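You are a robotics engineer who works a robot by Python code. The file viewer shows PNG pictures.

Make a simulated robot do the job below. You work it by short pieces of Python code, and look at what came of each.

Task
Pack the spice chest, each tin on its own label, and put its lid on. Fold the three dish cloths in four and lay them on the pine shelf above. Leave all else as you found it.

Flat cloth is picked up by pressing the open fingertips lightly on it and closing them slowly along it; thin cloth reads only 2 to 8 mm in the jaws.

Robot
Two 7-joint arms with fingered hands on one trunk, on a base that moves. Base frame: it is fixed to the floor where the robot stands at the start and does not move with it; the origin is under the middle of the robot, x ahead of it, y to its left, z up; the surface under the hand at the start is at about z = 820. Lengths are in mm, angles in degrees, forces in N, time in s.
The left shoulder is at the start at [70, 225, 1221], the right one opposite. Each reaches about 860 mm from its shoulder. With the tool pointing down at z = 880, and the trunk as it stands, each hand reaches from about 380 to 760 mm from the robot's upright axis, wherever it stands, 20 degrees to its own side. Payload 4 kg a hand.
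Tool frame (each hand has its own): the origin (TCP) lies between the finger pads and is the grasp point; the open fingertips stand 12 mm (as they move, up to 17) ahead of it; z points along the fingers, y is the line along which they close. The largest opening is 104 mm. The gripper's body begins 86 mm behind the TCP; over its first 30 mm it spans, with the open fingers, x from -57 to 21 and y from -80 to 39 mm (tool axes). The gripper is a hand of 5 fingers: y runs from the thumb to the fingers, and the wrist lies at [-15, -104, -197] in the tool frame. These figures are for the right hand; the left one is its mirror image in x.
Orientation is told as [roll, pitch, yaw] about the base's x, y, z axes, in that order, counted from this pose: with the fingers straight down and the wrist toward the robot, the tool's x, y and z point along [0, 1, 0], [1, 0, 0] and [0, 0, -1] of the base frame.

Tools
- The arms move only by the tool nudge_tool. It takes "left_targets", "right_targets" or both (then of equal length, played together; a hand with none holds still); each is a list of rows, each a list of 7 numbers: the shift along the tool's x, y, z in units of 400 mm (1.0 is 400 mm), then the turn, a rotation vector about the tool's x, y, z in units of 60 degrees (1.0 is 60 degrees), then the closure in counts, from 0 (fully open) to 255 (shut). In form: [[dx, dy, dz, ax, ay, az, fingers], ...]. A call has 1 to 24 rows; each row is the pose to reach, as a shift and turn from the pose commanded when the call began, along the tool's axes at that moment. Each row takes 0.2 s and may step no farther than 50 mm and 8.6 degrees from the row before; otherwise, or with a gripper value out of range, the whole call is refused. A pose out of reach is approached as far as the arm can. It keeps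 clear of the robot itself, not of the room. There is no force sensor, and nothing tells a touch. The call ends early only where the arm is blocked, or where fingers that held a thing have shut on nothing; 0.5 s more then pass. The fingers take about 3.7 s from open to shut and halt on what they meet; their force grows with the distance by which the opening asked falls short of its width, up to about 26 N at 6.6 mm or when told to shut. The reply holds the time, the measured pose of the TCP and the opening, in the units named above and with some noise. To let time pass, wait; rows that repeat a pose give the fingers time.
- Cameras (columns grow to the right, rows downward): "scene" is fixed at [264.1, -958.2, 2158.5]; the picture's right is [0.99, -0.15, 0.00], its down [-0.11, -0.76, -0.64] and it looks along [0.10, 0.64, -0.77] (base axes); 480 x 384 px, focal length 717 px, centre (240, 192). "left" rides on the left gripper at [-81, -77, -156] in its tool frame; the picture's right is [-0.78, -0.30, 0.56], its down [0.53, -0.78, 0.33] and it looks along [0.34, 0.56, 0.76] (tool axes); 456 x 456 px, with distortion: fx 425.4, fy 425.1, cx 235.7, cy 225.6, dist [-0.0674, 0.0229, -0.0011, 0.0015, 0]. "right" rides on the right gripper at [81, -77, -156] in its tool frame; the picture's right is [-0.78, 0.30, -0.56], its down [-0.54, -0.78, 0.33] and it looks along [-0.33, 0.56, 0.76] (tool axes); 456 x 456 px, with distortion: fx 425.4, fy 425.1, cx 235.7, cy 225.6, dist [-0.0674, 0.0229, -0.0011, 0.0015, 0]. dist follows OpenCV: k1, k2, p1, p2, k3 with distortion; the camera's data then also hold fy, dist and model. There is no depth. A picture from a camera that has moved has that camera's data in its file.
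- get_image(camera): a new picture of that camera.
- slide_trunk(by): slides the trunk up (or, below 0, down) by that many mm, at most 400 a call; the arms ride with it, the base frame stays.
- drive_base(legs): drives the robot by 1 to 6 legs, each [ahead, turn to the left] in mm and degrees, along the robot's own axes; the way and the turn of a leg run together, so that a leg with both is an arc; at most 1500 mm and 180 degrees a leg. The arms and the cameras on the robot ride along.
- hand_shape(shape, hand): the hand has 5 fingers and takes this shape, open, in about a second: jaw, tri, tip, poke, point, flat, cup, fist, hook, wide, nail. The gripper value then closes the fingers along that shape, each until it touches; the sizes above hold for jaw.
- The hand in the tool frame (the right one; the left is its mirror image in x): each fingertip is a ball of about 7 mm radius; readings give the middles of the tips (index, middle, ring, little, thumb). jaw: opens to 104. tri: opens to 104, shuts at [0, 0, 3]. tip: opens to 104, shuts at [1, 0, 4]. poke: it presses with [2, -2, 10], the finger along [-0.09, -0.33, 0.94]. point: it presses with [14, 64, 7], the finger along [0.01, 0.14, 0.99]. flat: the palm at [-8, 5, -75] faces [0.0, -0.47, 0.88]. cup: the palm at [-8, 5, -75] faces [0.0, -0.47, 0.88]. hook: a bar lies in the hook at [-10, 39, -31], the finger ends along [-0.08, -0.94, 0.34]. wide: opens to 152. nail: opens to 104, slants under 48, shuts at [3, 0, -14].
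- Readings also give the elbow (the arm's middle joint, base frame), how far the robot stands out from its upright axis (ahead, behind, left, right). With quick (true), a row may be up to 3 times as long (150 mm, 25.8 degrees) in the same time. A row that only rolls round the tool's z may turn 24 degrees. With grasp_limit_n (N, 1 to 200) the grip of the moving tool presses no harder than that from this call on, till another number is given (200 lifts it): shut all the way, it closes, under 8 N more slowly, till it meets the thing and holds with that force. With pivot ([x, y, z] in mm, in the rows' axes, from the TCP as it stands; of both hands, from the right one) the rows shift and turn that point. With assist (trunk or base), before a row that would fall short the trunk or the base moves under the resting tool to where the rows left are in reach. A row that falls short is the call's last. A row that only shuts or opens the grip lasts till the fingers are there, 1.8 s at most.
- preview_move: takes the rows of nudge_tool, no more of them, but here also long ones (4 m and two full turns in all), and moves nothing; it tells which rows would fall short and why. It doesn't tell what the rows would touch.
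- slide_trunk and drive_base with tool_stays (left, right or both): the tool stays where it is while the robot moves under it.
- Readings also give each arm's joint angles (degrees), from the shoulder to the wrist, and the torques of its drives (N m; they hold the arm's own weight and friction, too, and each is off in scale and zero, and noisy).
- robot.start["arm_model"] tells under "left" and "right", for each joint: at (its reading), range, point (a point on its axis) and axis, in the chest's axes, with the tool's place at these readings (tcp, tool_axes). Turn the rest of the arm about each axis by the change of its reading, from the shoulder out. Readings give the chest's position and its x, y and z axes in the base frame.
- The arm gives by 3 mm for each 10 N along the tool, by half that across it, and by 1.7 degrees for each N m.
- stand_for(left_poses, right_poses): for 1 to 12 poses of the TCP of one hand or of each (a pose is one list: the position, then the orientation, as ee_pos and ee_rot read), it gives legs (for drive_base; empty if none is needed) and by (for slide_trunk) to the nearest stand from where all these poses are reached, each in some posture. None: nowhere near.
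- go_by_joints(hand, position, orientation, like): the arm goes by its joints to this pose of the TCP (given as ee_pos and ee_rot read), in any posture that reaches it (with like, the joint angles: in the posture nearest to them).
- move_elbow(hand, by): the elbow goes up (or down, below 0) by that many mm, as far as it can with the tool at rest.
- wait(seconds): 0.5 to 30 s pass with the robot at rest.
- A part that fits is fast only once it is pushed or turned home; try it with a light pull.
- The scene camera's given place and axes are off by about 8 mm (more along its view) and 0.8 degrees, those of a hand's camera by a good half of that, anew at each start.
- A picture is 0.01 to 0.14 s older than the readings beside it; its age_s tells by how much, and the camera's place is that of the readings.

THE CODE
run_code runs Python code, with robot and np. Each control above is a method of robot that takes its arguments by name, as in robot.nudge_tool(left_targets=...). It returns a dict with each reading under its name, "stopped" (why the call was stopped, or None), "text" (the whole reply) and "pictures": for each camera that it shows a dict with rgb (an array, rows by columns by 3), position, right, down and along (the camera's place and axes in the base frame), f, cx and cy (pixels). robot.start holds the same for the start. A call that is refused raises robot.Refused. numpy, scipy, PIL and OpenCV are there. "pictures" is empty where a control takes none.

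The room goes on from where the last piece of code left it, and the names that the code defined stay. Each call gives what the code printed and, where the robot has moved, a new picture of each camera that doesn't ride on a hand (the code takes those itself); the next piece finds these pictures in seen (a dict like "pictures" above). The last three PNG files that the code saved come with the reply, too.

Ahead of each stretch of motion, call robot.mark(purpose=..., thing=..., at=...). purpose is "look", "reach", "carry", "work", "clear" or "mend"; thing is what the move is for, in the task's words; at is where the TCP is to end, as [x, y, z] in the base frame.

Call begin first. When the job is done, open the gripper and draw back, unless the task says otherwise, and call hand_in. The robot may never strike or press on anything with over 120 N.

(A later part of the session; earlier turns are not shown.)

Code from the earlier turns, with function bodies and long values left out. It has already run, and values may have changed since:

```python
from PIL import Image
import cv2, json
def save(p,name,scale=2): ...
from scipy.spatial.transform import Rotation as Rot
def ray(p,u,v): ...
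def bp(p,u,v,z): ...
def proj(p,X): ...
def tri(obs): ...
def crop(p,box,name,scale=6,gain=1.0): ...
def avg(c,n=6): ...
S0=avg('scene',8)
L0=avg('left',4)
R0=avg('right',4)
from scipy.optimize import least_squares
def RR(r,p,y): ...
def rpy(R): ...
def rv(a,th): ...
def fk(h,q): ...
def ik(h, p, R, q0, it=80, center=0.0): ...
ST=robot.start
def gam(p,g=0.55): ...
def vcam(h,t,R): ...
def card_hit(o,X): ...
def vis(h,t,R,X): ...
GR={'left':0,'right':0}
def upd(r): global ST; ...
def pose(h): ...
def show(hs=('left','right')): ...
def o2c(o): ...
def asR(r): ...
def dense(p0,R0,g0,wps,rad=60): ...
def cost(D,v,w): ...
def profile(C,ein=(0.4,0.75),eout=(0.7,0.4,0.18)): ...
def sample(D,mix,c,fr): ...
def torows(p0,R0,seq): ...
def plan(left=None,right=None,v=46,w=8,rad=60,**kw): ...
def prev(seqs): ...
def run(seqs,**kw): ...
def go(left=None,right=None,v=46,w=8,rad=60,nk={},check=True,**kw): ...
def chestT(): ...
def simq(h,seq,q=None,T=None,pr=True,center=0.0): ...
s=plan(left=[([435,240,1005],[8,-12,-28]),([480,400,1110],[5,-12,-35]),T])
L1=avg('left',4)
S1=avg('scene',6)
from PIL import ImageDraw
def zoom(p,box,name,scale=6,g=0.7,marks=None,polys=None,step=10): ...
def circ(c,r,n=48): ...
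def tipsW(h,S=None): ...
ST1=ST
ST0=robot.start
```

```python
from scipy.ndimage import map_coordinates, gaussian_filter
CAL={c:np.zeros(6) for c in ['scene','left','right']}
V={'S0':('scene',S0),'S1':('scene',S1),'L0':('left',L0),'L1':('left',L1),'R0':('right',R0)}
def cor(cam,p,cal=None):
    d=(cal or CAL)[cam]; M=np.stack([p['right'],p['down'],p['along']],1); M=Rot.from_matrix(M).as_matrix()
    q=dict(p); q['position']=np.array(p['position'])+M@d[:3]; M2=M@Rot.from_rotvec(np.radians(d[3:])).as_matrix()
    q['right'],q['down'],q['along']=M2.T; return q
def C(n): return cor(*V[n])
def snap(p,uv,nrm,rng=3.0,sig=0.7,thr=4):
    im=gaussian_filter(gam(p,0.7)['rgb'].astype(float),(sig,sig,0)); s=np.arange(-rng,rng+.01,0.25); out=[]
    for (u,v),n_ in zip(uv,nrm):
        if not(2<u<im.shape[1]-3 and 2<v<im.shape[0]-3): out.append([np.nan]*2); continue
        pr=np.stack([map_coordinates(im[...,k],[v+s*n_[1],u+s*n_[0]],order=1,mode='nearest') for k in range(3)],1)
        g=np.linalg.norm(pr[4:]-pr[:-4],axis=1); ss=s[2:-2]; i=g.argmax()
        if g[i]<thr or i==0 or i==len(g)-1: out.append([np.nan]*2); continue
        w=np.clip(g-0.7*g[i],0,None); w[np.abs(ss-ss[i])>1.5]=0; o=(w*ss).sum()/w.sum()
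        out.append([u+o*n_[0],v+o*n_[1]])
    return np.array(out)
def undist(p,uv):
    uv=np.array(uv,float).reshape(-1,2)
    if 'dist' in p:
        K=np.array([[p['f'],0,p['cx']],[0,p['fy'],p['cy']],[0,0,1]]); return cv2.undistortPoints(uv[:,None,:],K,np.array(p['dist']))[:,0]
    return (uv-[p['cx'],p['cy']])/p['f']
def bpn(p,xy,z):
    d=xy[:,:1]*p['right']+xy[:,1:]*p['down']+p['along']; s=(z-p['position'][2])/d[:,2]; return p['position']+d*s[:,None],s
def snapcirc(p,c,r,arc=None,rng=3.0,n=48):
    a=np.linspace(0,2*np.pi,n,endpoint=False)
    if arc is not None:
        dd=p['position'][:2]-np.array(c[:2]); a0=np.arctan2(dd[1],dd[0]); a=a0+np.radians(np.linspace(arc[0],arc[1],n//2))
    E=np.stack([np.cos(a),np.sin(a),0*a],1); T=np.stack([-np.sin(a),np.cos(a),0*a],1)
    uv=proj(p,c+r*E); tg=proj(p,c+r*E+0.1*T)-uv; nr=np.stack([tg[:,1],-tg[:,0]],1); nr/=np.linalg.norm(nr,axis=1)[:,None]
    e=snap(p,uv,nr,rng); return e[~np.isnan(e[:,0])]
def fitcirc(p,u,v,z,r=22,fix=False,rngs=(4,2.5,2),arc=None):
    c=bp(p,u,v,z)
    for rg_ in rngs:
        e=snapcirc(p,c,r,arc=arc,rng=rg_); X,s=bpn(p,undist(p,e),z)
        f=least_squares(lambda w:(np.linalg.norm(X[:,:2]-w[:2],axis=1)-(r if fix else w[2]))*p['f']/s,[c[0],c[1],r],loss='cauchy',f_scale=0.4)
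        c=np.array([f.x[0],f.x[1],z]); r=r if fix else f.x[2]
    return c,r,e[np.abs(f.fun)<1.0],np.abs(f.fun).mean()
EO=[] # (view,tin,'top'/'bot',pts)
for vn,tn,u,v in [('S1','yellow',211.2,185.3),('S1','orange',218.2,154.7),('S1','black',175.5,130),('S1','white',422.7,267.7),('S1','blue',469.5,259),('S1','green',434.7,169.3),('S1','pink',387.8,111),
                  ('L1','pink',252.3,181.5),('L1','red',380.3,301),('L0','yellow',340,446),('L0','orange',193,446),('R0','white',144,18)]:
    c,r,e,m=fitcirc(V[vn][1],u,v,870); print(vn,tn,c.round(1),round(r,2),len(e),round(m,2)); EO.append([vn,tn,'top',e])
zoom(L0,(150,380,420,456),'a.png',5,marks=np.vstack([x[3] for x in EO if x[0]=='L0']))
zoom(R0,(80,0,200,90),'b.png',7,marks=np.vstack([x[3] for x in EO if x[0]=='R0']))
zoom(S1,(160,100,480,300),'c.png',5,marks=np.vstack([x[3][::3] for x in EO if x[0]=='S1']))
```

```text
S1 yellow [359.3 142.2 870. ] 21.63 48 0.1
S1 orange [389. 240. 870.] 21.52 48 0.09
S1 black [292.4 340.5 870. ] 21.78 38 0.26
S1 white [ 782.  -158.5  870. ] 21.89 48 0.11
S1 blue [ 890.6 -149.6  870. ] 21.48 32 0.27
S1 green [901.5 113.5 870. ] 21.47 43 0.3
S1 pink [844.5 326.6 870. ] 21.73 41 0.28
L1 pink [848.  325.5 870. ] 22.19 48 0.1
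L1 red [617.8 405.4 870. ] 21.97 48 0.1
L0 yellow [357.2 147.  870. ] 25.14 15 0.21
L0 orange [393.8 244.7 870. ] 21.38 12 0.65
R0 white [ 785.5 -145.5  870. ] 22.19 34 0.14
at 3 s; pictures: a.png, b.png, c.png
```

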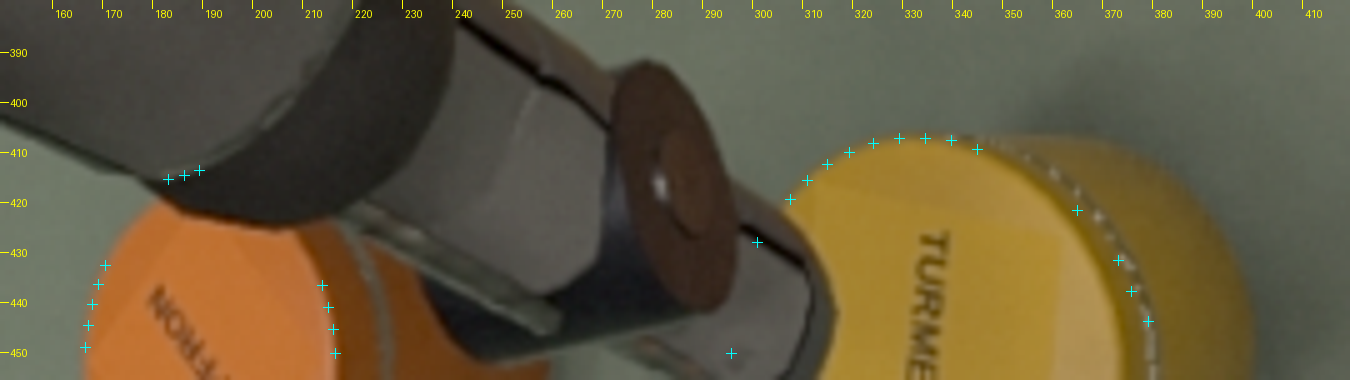

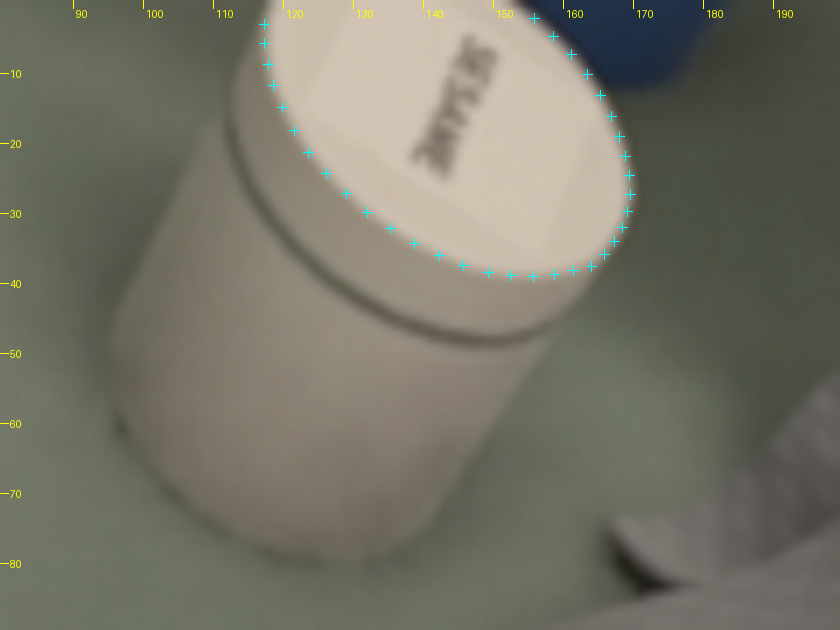

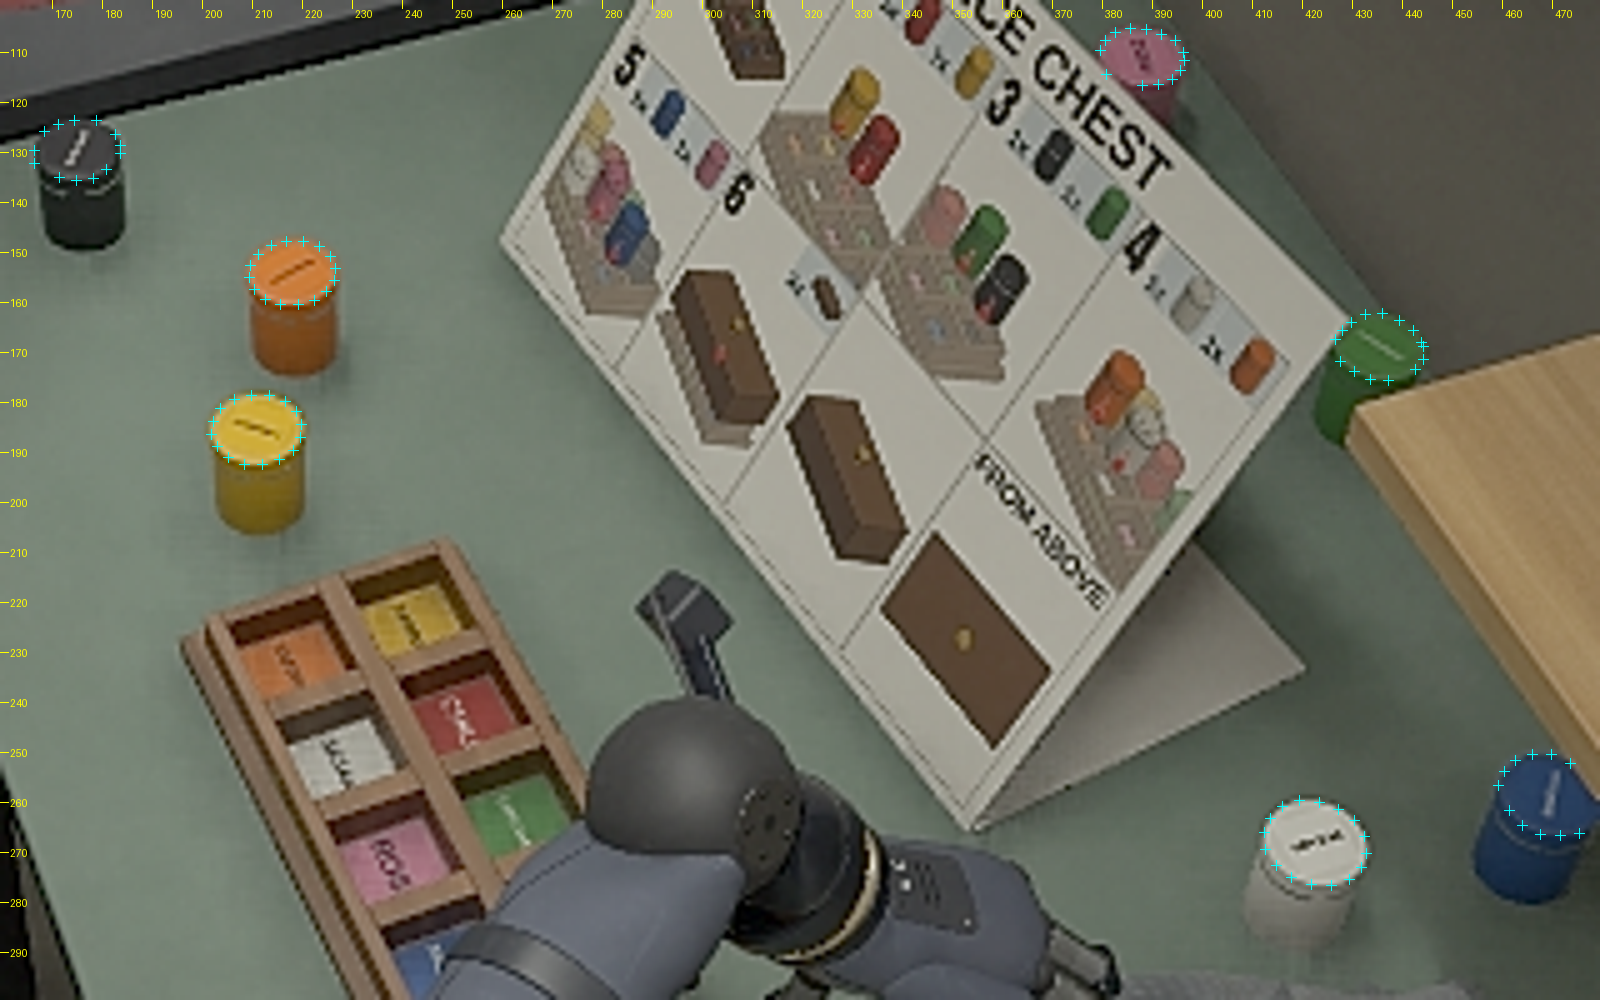

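```python
EO=[x for x in EO if x[0]!='L0']
for vn,tn,u,v in [('L0','yellow',335,447),('L0','orange',191.5,447)]:
    c,r,e,m=fitcirc(V[vn][1],u,v,870,fix=True,rngs=(2.5,2,1.5)); 
    e=e[e[:,0]>(305 if tn=='yellow' else 0)]; e=e[(e[:,1]>425)|(tn=='yellow')]
    print(vn,tn,c.round(1),round(r,2),len(e),round(m,2)); EO.append([vn,tn,'top',e])
# bottom arcs
for vn,tn in [('S1','yellow'),('S1','orange'),('S1','black'),('S1','blue'),('L1','pink'),('L1','red'),('R0','white'),('L0','yellow')]:
    p=V[vn][1]; e=[x for x in EO if x[:2]==[vn,tn]][0][3]; X,s_=bpn(p,undist(p,e),870)
    c=least_squares(lambda w:np.linalg.norm(X[:,:2]-w,axis=1)-22,X[:,:2].mean(0)).x
    e=snapcirc(p,np.r_[c,819],21.5,arc=(-70,70),rng=4); X,s_=bpn(p,undist(p,e),819)
    print(vn,tn,len(e),(np.linalg.norm(X[:,:2]-c,axis=1)).round(1)[::3]); EO.append([vn,tn,'bot',e])
PO=[('S1','c1',358.5,249.1),('L0','c1',349.5,36),('S1','c2',327.5,229.5),('L0','c2',369.5,68),('S1','c3',304.3,200.1),('L0','c3',293.5,160.5),('S1','c4',282.7,172.9),('L0','c4',221.5,248),
('S1','c5',333.1,155.9),('L0','c5',173.5,58),('S1','c6',332.3,190.5),('L0','c6',265,51),('S1','c7',307.1,164.5),('L0','c7',194,156),('S1','cTL',316.7,49.3),('L1','cTL',275,121),('S1','c8',297,90.3),('L1','c8',407,164.5),
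('S1','rag1',416.8,296.6),('R0','rag1',187,93.5),('S1','rag2',432.6,318.4),('R0','rag2',244.5,124)]
KO=[] # view, world point, u,v, sigma
tl0,tl1,tr0=tipsW('left',ST0),tipsW('left',ST1),tipsW('right',ST0)
KO+=[('S0',tl0[4],211.3,167.0,.7),('S0',tl0[0],264.2,163.3,.7),('S1',tl1[4],255.8,7.2,.7),('S1',tl1[0],298.7,19.6,.7),('S0',tr0[4],312,310,.7),('S0',tr0[0],379.3,315.2,1.)]
KO+=[('L0',tl0[i],u,v,3.) for i,(u,v) in enumerate([(224,198.5),(200,216.2),(172.7,228.5)])]+[('R0',tr0[i],u,v,3.) for i,(u,v) in enumerate([(243,194.7),(266.7,213),(294.3,226)])]
TIN={}; LM={}; GEO=dict(zt=820.,h=50.,r=22.,rb=21.5)
def BA(pr=True):
    tn=sorted({x[1] for x in EO}); ln=sorted({x[1] for x in PO}); vs=sorted({x[0] for x in EO}|{x[0] for x in PO}|{x[0] for x in KO}); hv=[v for v in vs if V[v][0]!='scene']
    for t in tn:
        if t not in TIN:
            x=[x for x in EO if x[1]==t and x[2]=='top'][0]; p=C(x[0]); TIN[t]=bpn(p,undist(p,x[3]),870)[0].mean(0)[:2]
    for l in ln:
        if l not in LM: LM[l]=tri([(C(x[0]),x[2],x[3]) for x in PO if x[1]==l])[0]
    UE=[undist(V[x[0]][1],x[3]) for x in EO]
    x0=np.r_[CAL['scene'],CAL['left'],CAL['right'],[GEO[k] for k in ['zt','h','r','rb']],np.ravel([TIN[t] for t in tn]),np.ravel([LM[l] for l in ln]),np.zeros(6*len(hv))]
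    def un(x):
        cal=dict(scene=x[:6],left=x[6:12],right=x[12:18]); i=22; T=dict(zip(tn,x[i:i+2*len(tn)].reshape(-1,2))); i+=2*len(tn); L=dict(zip(ln,x[i:i+3*len(ln)].reshape(-1,3))); i+=3*len(ln)
        return cal,x[18:22],T,L,dict(zip(hv,x[i:].reshape(-1,6)))
    def f(x,det=False):
        cal,(zt,h,r,rb),T,L,D=un(x); cs={v:cor(V[v][0],V[v][1],{V[v][0]:cal[V[v][0]]+D.get(v,0)}) for v in vs}; o=[]
        for e,xy in zip(EO,UE):
            p=cs[e[0]]; X,s=bpn(p,xy,zt+(h if e[2]=='top' else 0)); o.append((np.linalg.norm(X[:,:2]-T[e[1]],axis=1)-(r if e[2]=='top' else rb))*p['f']/s/(1.0 if e[2]=='top' else 2.5))
        for v,l,u,w in PO: o.append((proj(cs[v],L[l])[0]-[u,w])/0.7)
        for v,X,u,w,sg in KO: o.append((proj(cs[v],X)[0]-[u,w])/sg)
        if det: return o
        o+=[cal['scene']/[6,6,10,.6,.6,.6],cal['left']/[3,3,4,.4,.4,.4],cal['right']/[3,3,4,.4,.4,.4],[(zt-820)/5,(rb-r+0.5)/0.5]]+[D[v]/[.5,.5,.5,.08,.08,.08] for v in hv]
        return np.concatenate(o)
    s=least_squares(f,x0,loss='soft_l1',f_scale=1.5); cal,g,T,L,D=un(s.x)
    CAL.update(cal);TIN.update(T);LM.update(L);GEO.update(zip(['zt','h','r','rb'],g))
    if pr:
        sd=np.sqrt(np.diag(np.linalg.inv(s.jac.T@s.jac)))
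        for i,k in enumerate(cal): print(k,cal[k].round(2),'+-',sd[6*i:6*i+6].round(2))
        print({k:round(v,1) for k,v in GEO.items()},sd[18:22].round(1)); print({k:v.round(1).tolist() for k,v in T.items()})
        o=f(s.x,True); print('bad',[(tuple(a[:2]) if isinstance(a[1],str) else a[0],round(float(np.sqrt(np.mean(b**2))),1)) for a,b in zip(EO+PO+KO,o) if np.sqrt(np.mean(b**2))>1.2])
BA(); print(LM)
```

```text
L0 yellow [360.5 146.9 870. ] 22 20 0.16
L0 orange [393.3 244.9 870. ] 22 7 0.38
S1 yellow 24 [21.5 22.6 23.  23.7 23.3 23.5 23.  23. ]
S1 orange 24 [21.5 22.8 23.3 22.8 23.3 23.8 23.8 23.1]
S1 black 24 [22.  23.1 23.  22.3 22.4 23.8 23.3 22.3]
S1 blue 24 [21.8 22.6 23.1 23.5 23.4 23.8 23.7 23.2]
L1 pink 24 [22.1 23.9 24.4 25.3 25.4 25.6 24.5 23.6]
L1 red 24 [21.3 22.4 22.8 23.1 23.3 23.  23.1 22.6]
R0 white 24 [23.3 19.7 24.1 24.6 24.8 24.1 23.8 22.7]
L0 yellow 14 [23.5 23.4 23.3 22.8 22.4]
scene [ 0.51 -1.88  5.12  0.21 -0.01  0.21] +- [4.85 4.68 4.07 0.17 0.17 0.11]
left [-2.41 -0.13  1.23 -0.28 -0.15  0.05] +- [1.31 1.34 1.67 0.23 0.21 0.2 ]
right [ 6.49  2.3  -0.53 -0.31  0.03 -0.02] +- [1.72 1.63 2.18 0.33 0.31 0.3 ]
{'zt': np.float64(821.3), 'h': np.float64(53.7), 'r': np.float64(21.7), 'rb': np.float64(21.5)} [1.8 0.8 0.1 0.4]
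{'black': [294.8, 347.7], 'blue': [889.2, -145.1], 'green': [901.2, 117.3], 'orange': [390.9, 246.5], 'pink': [845.1, 331.0], 'red': [618.1, 409.0], 'white': [780.7, -153.6], 'yellow': [360.8, 148.8]}
bad [(('S1', 'c1'), 12.6), (('S1', 'c5'), 3.3), ('S0', 1.2), ('S0', 12.5)]
{'c1': array([6.91202457e+02, 3.75919363e-01, 8.01760680e+02]), 'c2': array([613.41345533,   9.369172  , 832.00808795]), 'c3': array([578.44725621, 103.35508633, 832.2737323 ]), 'c4': array([543.99262183, 196.82666186, 832.22088099]), 'c5': array([644.56576589, 127.89860168, 941.08843495]), 'c6': array([633.12449425,  69.58225329, 898.86170043]), 'c7': array([594.33515442, 162.62023593, 892.67028567]), 'c8': array([596.04784253, 319.74598021, 989.26845048]), 'cTL': array([ 644.95652775,  351.42483067, 1083.40334305]), 'rag1': array([ 750.8614833 , -214.10055543,  865.13621486]), 'rag2': array([ 766.50671954, -269.46415907,  863.55580115])}
at 3 s; pictures: none, as the robot has not moved
```

```python
PO=[x for x in PO if x[1]!='c1']; KO[5]=('S0',tr0[3],379.3,315.2,1.); BA()
robot.mark(purpose='reach',thing='red tin (chilli)',at=[618,409,862])
r=upd(robot.hand_shape(shape='tri',hand='left')); print(ST['left_fingertips'],ST['left_opening'])
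p=avg('left',2); crop(gam(p,0.6),(0,0,456,456),'a.png',2)
```

```text
scene [ 1.49 -1.97  1.36  0.18 -0.03  0.21] +- [4.62 4.59 3.76 0.16 0.16 0.1 ]
left [-2.12 -0.27  1.36 -0.33 -0.21 -0.12] +- [1.31 1.35 1.68 0.23 0.21 0.2 ]
right [ 6.48  2.15  0.31 -0.35  0.09  0.04] +- [1.71 1.64 2.18 0.33 0.32 0.3 ]
{'zt': np.float64(820.4), 'h': np.float64(53.8), 'r': np.float64(21.8), 'rb': np.float64(21.6)} [1.8 0.8 0.1 0.4]
{'black': [294.6, 348.0], 'blue': [890.6, -145.8], 'green': [902.5, 117.2], 'orange': [390.9, 246.7], 'pink': [846.2, 331.4], 'red': [618.5, 408.8], 'white': [781.9, -154.4], 'yellow': [360.9, 148.7]}
bad [(('S1', 'c5'), 2.9)]
[[-7.8, 57.5, 2.6], [9.4, 59.2, 4.1], [24.9, -6.9, -51.4], [37.1, -8.9, -56.5], [0.4, -59.3, 1.5]] 102.2
at 4 s; pictures: scene, a.png
```

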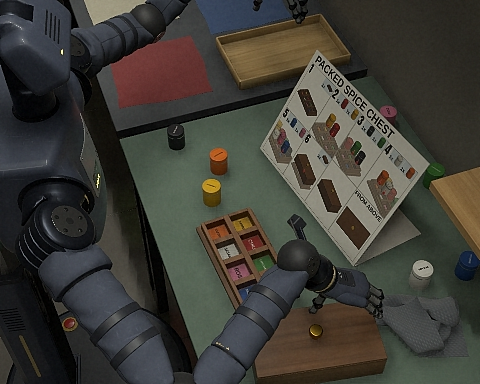

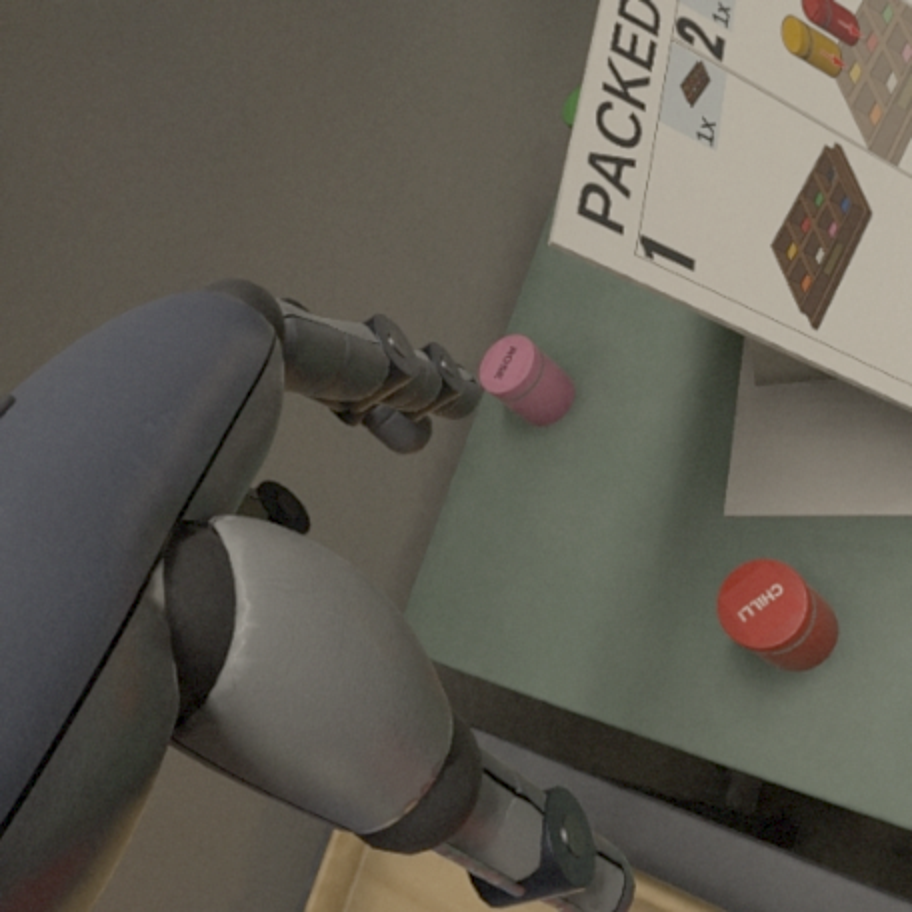

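```python
print(p['position'],L1['position'],p['along'],L1['along'])
s=plan(left=[([600,440,985],[0,0,-35],o2c(85)),([618.5,409,915],[0,0,-35],o2c(70))]); print(prev(s)); o=simq('left',s['left'])
run(s); show(['left']); print(ST['left_fingertips'])
def shot(h,name,n=4):
    p=avg(h,n); V[name]=(h,p); STS[name]=ST; return p
STS={}
p=shot('left','L2'); q=C('L2')
zoom(p,(0,0,456,456),'a.png',2,polys=[proj(q,circ([*TIN['red'],874.2],22))],marks=proj(q,tipsW('left')),step=50)
```

```text
[ 449.1  451.4 1268.6] [ 449.5  451.9 1268.8] [ 0.6927 -0.1091 -0.7128] [ 0.6912 -0.1111 -0.7141]
every row is in reach
[ 573.  458. 1105.] [ -0.  -4. -37.] q [ 52.  50.  -2.  76.  71. -99. -36.] elb [ 251.  476. 1103.] wr [ 487.  542. 1293.] 0.0
[ 580.  454. 1077.] [ -0.  -3. -36.] q [ 49.  49.  -2.  76.  70. -97. -36.] elb [ 248.  472. 1091.] wr [ 496.  535. 1267.] 0.0
[ 588.  448. 1039.] [ -0.  -2. -36.] q [ 45.  47.  -3.  76.  68. -93. -37.] elb [ 245.  466. 1076.] wr [ 507.  526. 1233.] 0.0
[ 596.  442. 1003.] [ -0.  -1. -35.] q [ 43.  45.  -4.  74.  66. -90. -38.] elb [ 244.  458. 1063.] wr [ 518.  516. 1199.] 0.0
[603. 433. 972.] [ -0.  -0. -35.] q [ 41.  43.  -5.  73.  64. -87. -39.] elb [ 244.  450. 1052.] wr [ 526.  506. 1170.] 0.0
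[610. 423. 947.] [  0.   0. -35.] q [ 40.  41.  -6.  72.  63. -84. -39.] elb [ 244.  442. 1042.] wr [ 533.  495. 1144.] 0.0
[615. 415. 929.] [  0.   0. -35.] q [ 39.  40.  -7.  71.  62. -82. -40.] elb [ 245.  436. 1036.] wr [ 538.  487. 1127.] 0.0
[617. 411. 919.] [  0.   0. -35.] q [ 39.  39.  -7.  70.  61. -81. -40.] elb [ 246.  433. 1032.] wr [ 540.  483. 1117.] 0.0
[618. 409. 915.] [  0.   0. -35.] q [ 38.  39.  -7.  70.  61. -80. -41.] elb [ 246.  431. 1031.] wr [ 542.  481. 1112.] 0.0
left [619.4, 409.2, 915.3] [0.1, -0.1, -35.0] open 69.2 q [39, 39, -8, 70, 61, -80, -41] elb [246.0, 432.0, 1032.0]
base [0.0, 0.8, 0.0] chest [0.2, 0.0, 1220.6] t 6.6
[[-7.2, 41.2, 3.9], [9.2, 40.7, 3.6], [25.4, -7.3, -55.7], [36.8, -8.6, -61.7], [0.1, -40.9, 2.6]]
at 7 s; pictures: scene, a.png
```

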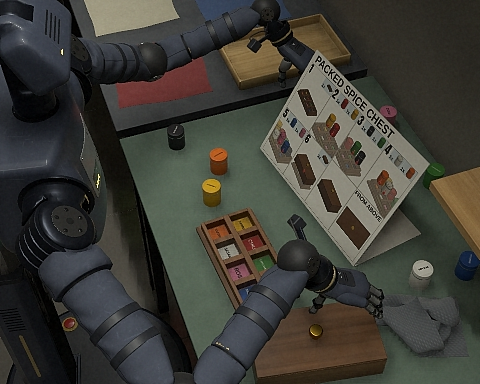

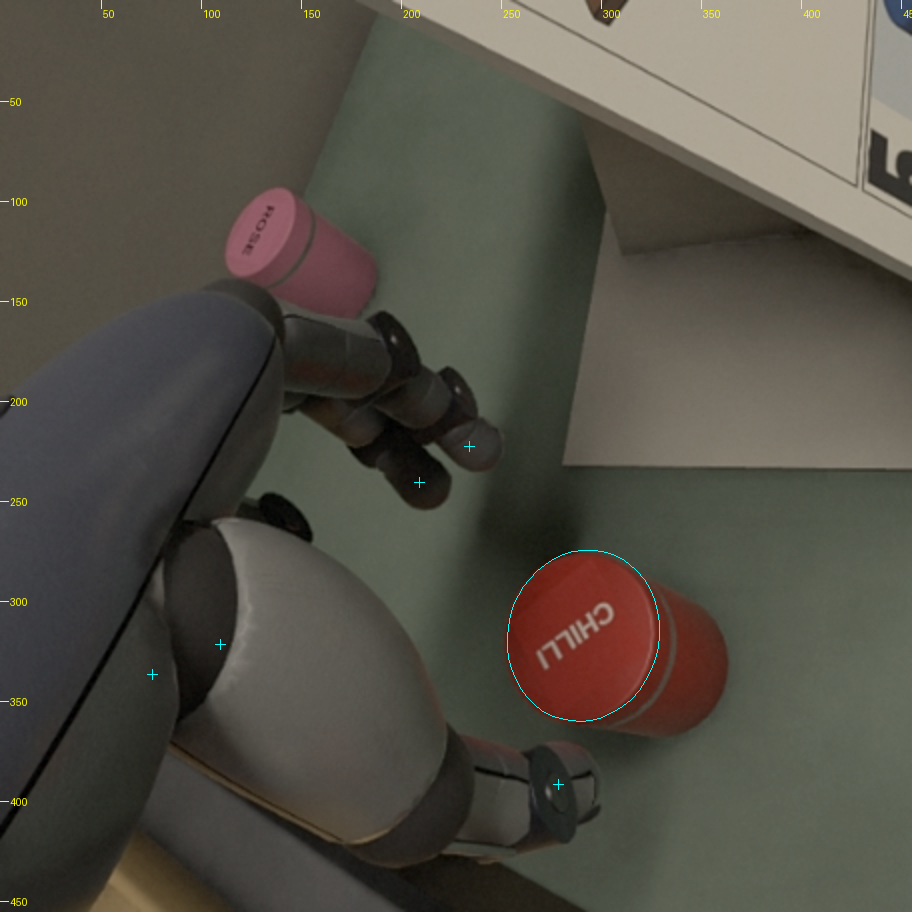

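```python
def addtin(vn,tn,bot=True,rngs=(4,2.5,1.5)):
    p=C(vn); zt=GEO['zt']+GEO['h']; u,v=proj(p,[*TIN[tn],zt])[0]
    c,r,e,m=fitcirc(p,u,v,zt,r=GEO['r'],fix=True,rngs=rngs); print(vn,tn,c.round(1),len(e),round(m,2),'d',(c[:2]-TIN[tn]).round(1)); EO.append([vn,tn,'top',e])
    if bot:
        e=snapcirc(p,np.r_[c[:2],GEO['zt']],GEO['rb'],arc=(-70,70),rng=3); EO.append([vn,tn,'bot',e])
    return c
addtin('L2','red'); addtin('L2','pink',bot=False)
PO+=[('L1','cbase',360.8,257),('L2','cbase',281,231.5)]
BA()
ZG=864.
robot.mark(purpose='reach',thing='red tin (chilli)',at=[*TIN['red'],ZG])
go(left=[([*TIN['red'],ZG],[0,0,-35],o2c(62))],v=25)
def grip(lim=12,n=1,**gs):
    k={h+'_targets':[[0,0,0,0,0,0,g]]*n for h,g in gs.items()}
    r=upd(robot.nudge_tool(grasp_limit_n=lim,**k)); GR.update(gs); return r
grip(12,left=255); show(['left']); print(ST['left_fingertips'])
p=shot('left','L3'); q=C('L3')
zoom(p,(0,0,456,456),'a.png',2,polys=[proj(q,circ([*TIN['red'],874.2],22))],marks=proj(q,tipsW('left')),step=50)
```

```text
L2 red [619.2 409.8 874.1] 46 0.16 d [0.7 1. ]
L2 pink [846.8 333.1 874.1] 48 0.23 d [0.5 1.7]
scene [ 0.23 -0.91  0.46  0.22  0.02  0.17] +- [4.24 4.27 3.58 0.15 0.15 0.1 ]
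left [-1.68 -0.82  1.89 -0.48 -0.31 -0.06] +- [1.   1.2  1.53 0.2  0.15 0.19]
right [ 6.55  2.15  0.13 -0.34  0.05 -0.  ] +- [1.71 1.63 2.16 0.33 0.31 0.29]
{'zt': np.float64(819.6), 'h': np.float64(53.7), 'r': np.float64(21.8), 'rb': np.float64(21.8)} [1.6 0.8 0.1 0.3]
{'black': [294.7, 348.9], 'blue': [891.7, -145.3], 'green': [903.6, 118.2], 'orange': [391.2, 247.6], 'pink': [847.3, 332.8], 'red': [619.4, 409.7], 'white': [782.7, -153.9], 'yellow': [361.1, 149.2]}
bad [(('S1', 'c5'), 3.0)]
left [619.2, 410.5, 863.5] [0.2, -0.1, -34.9] open 36.7 q [36, 37, -8, 65, 61, -74, -45] elb [240.0, 423.0, 1017.0]
base [0.0, 0.8, 0.0] chest [0.3, 0.0, 1220.6] t 9.9
[[-9.2, 24.4, 4.1], [8.0, 23.4, 4.1], [24.3, -7.0, -60.3], [37.0, -7.0, -66.7], [0.2, -26.6, 3.0]]
at 10 s; pictures: scene, a.png
```

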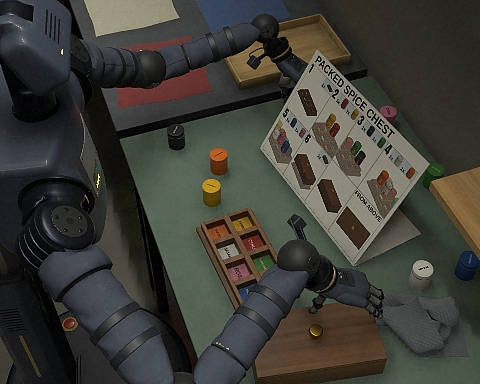

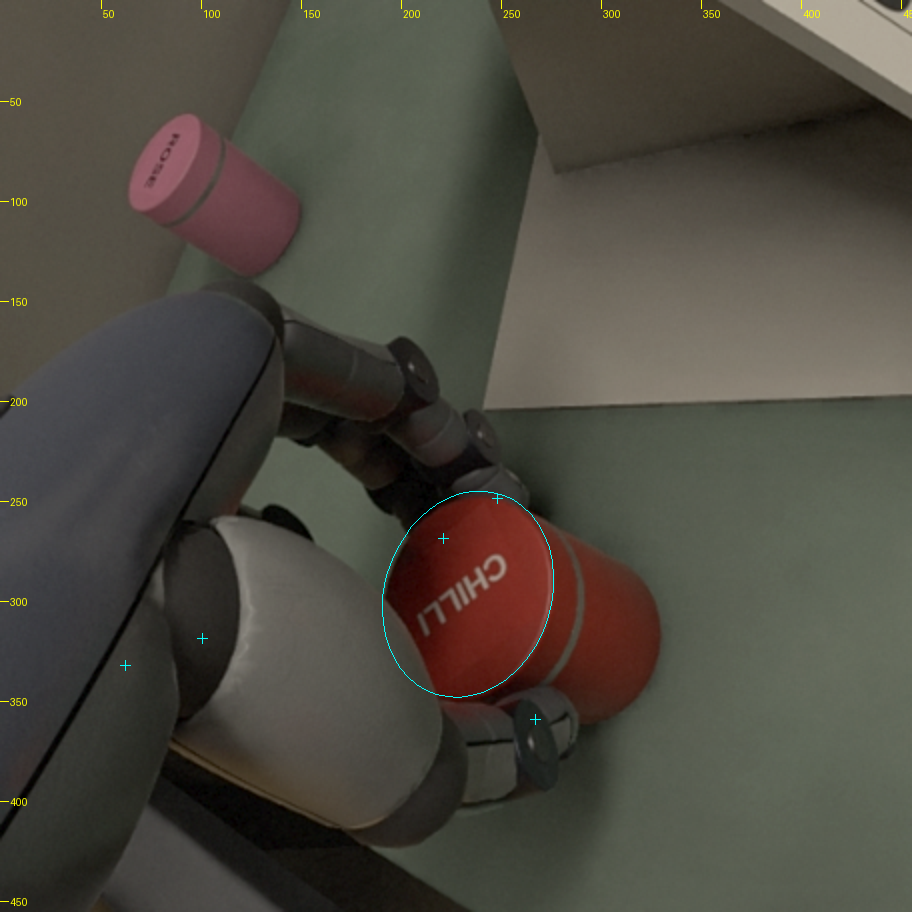

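```python
S2=avg('scene',12); V['S2']=('scene',S2)
zoom(S2,(190,200,290,315),'a.png',11,g=0.7,step=5)
zoom(L0,(360,195,456,400),'b.png',6,g=0.6,step=10)
```

```text
at 10 s; pictures: a.png, b.png
```

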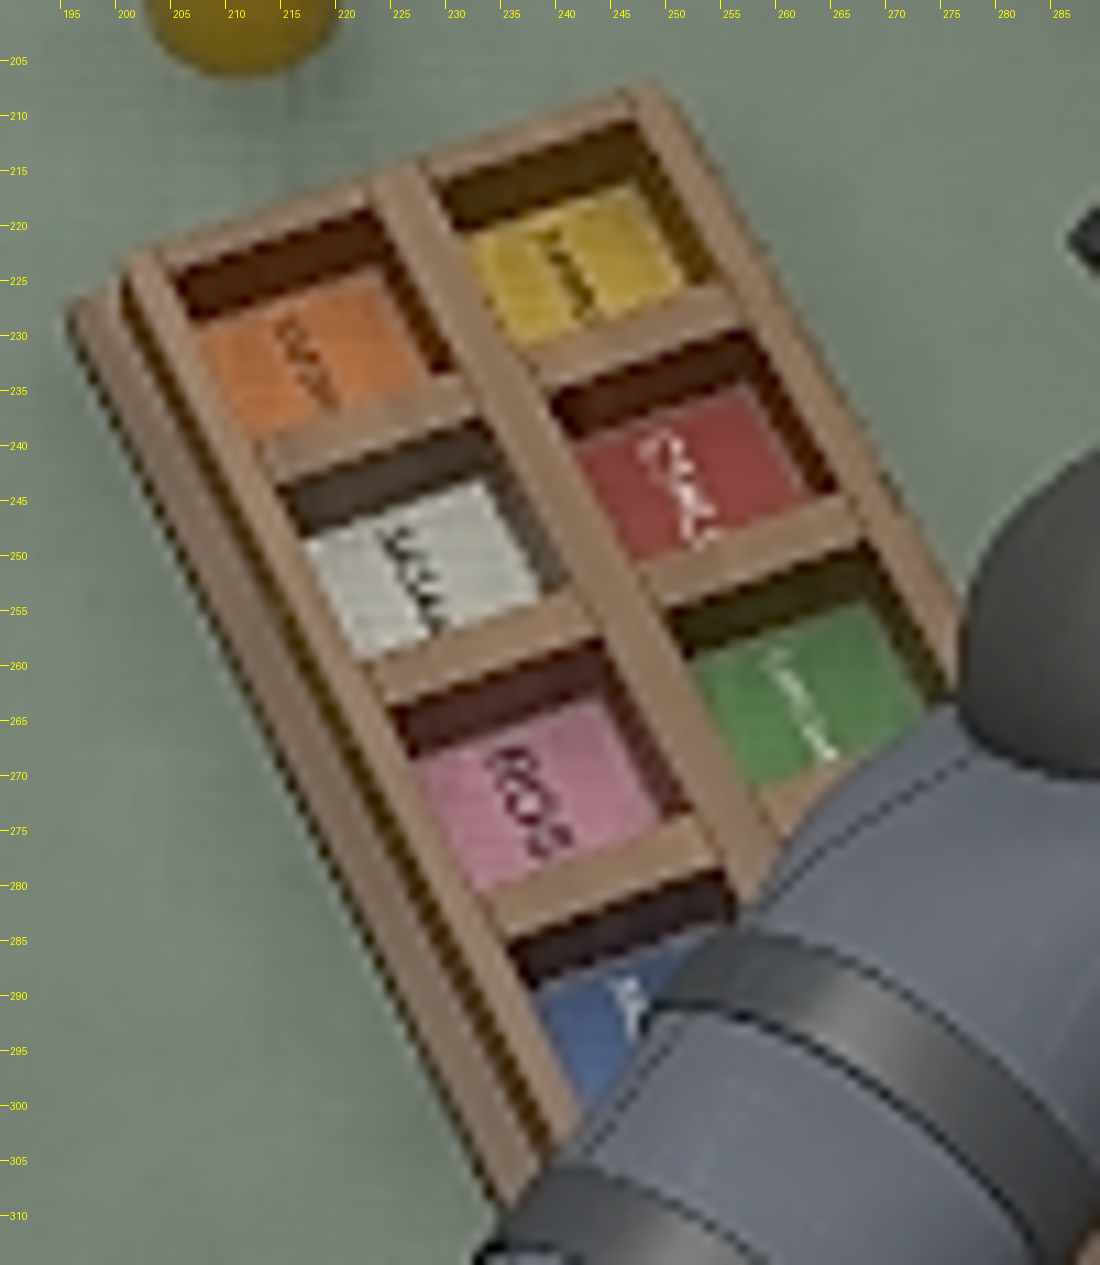

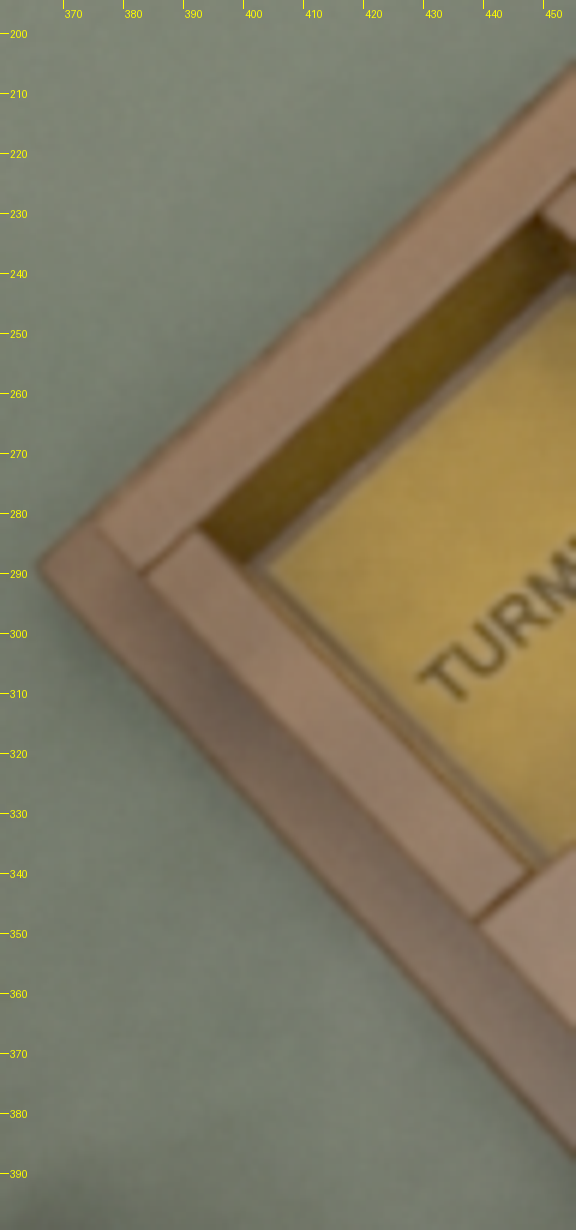

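```python
CO=[]
for (i,j),pts in {(0,0):[(170,272),(372,206),(455,372)],(1,0):[(432,184),(635,118),(718,283)],(0,1):[(275,485),(483,416),(570,590)],(1,1):[(546,395),(750,327),(838,494)],(0,2):[(385,708),(603,637),(693,815)],(1,2):[(662,612),(868,540)],(0,3):[(502,945),(724,868)]}.items():
    for (sa,sb),(x,y) in zip([(-1,1),(1,1),(1,-1)],pts): CO.append(('S2',i,j,sa,sb,190+x/11-.5,200+y/11-.5))
for (sa,sb),(x,y) in zip([(-1,1),(1,1),(1,-1)],[(538,871),(197,523),(537,213)]): CO.append(('L0',1,0,sa,sb,360+x/6-.5,195+y/6-.5))
CHE=np.array([420,-10,20,62,50,842.])
def cpt(w,a,b,z=None):
    c,s_=np.cos(np.radians(w[2])),np.sin(np.radians(w[2])); return np.array([w[0]+a*c-b*s_,w[1]+a*s_+b*c,w[5] if z is None else z])
def cell(i,j,sa=0,sb=0,w=None):
    w=CHE if w is None else w; return cpt(w,(i-.5)*w[3]+sa*w[4]/2,(1.5-j)*w[3]+sb*w[4]/2)
f=least_squares(lambda w:np.concatenate([proj(C(v),cell(i,j,sa,sb,w))[0]-[u,vv] for v,i,j,sa,sb,u,vv in CO]),CHE); CHE=f.x; print(CHE.round(1),np.abs(f.fun).max(),f.fun[-6:])
SLOT=dict(orange=(0,0),yellow=(1,0),white=(0,1),red=(1,1),pink=(0,2),green=(1,2),blue=(0,3),black=(1,3))
for k,v in SLOT.items(): print(k,cell(*v).round(1))
# floor height, ledge
a=cell(1,0,1,1); 
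for z in range(822,836,2): print(z,proj(C('S2'),[a[0],a[1],z]).round(1),proj(C('L0'),[a[0],a[1],z]).round(1))
print(190+632/11-.5,200+180/11-.5,360+245/6-.5,195+567/6-.5)
print(tri([(C('S2'),190+655/11-.5,200+85/11-.5),(C('L0'),360+92/6-.5,195+521/6-.5)]))
for z in [824,828,832]: print(bp(C('L0'),360+37/6-.5,195+568/6-.5,z),bp(C('S2'),190+68/11-.5,200+303/11-.5,z))
```

```text
[413.8 -43.4  14.6  60.   46.8 850.1] 0.41136739884083795 [-0.20498617 -0.34536279  0.20125989  0.26624508 -0.09414769 -0.1426742 ]
orange [362.1  36.1 850.1]
yellow [420.2  51.3 850.1]
white [377.2 -22.  850.1]
red [435.3  -6.8 850.1]
pink [392.4 -80.  850.1]
green [450.4 -64.9 850.1]
blue [ 407.5 -138.1  850.1]
black [ 465.6 -123.   850.1]
822 [[247.  217.7]] [[403.4 291.1]]
824 [[247.  217.2]] [[402.7 290.5]]
826 [[247.  216.6]] [[401.9 289.9]]
828 [[247.  216.1]] [[401.2 289.2]]
830 [[247.  215.6]] [[400.5 288.6]]
832 [[247.  215.1]] [[399.7 288. ]]
834 [[247.  214.5]] [[399.  287.3]]
246.95454545454544 215.86363636363637 400.3333333333333 289.0
(array([443.3844493 ,  89.64443893, 848.25904648]), [0.11118181226051956, 0.1111818122603912])
[450.21108914 101.78737923 824.        ] [313.52112681  68.96624255 824.        ]
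[448.82820956 101.05672759 828.        ] [313.37415085  65.89081904 828.        ]
[447.44532997 100.32607595 832.        ] [313.2271749   62.81539554 832.        ]
at 10 s; pictures: none, as the robot has not moved
```

```python
addtin('L3','pink',bot=False); PO.append(('L3','cbase',241,203.5))
tg=cell(*SLOT['red'])
s=plan(left=[([612,414,930],None),([455,385,955],[0,0,-30]),([432,70,950],[0,0,-30]),([tg[0],tg[1],905],[0,0,-30])]); t=prev(s); print(t); o=simq('left',s['left'][::2])
if 'every row' in t:
    robot.mark(purpose='carry',thing='red tin (chilli)',at=[tg[0],tg[1],873])
    run(s); show(['left'])
    p=shot('left','L4'); q=C('L4')
    def cellpoly(q,i,j,z=None): return proj(q,[np.r_[cell(i,j,a,b)[:2],z or CHE[5]] for a,b in [(-1,-1),(-1,1),(1,1),(1,-1),(-1,-1)]])
    zoom(p,(0,0,456,456),'a.png',3,polys=[cellpoly(q,*v) for v in SLOT.values()],step=50)
```

```text
L3 pink [848.1 333.4 873.3] 48 0.35 d [0.8 0.6]
every row is in reach
[617. 411. 881.] [  0.  -0. -35.] q [ 36.  38.  -8.  68.  61. -76. -43.] elb [ 239.  427. 1021.] wr [ 540.  483. 1079.] 0.0
[574. 407. 936.] [  0.  -0. -34.] q [ 30.  44.  -3.  84.  64. -82. -33.] elb [ 206.  453. 1023.] wr [ 495.  477. 1133.] 0.0
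[487. 387. 950.] [  0.  -0. -31.] q [ 10.  49.   9. 107.  67. -83. -21.] elb [ 126.  476. 1013.] wr [ 406.  454. 1147.] 0.0
[450. 311. 954.] [  0.   0. -30.] q [  6.  46.   7. 123.  60. -85.  -6.] elb [112. 465. 997.] wr [ 367.  376. 1151.] 0.0
[443. 221. 952.] [  0.   0. -30.] q [ 14.  40.  -9. 131.  49. -89.   7.] elb [149. 436. 979.] wr [ 360.  286. 1150.] 0.0
[436. 131. 951.] [  0.   0. -30.] q [ 22.  30. -25. 133.  36. -95.  18.] elb [195. 384. 959.] wr [ 354.  196. 1148.] 0.0
[433.  43. 934.] [  0.   0. -30.] q [ 26.  19. -40. 128.  22. -97.  24.] elb [222. 320. 943.] wr [ 350.  108. 1131.] 0.0
[435.   0. 909.] [  0.   0. -30.] q [ 26.  14. -46. 122.  16. -94.  26.] elb [223. 290. 935.] wr [ 352.   65. 1106.] 0.0
left [435.3, -7.2, 906.2] [-0.3, 0.3, -30.0] open 36.4 q [26, 13, -46, 121, 16, -94, 26] elb [224.0, 284.0, 933.9]
base [0.0, 0.8, 0.0] chest [0.1, -0.2, 1220.8] t 13.8
at 14 s; pictures: scene, a.png
```

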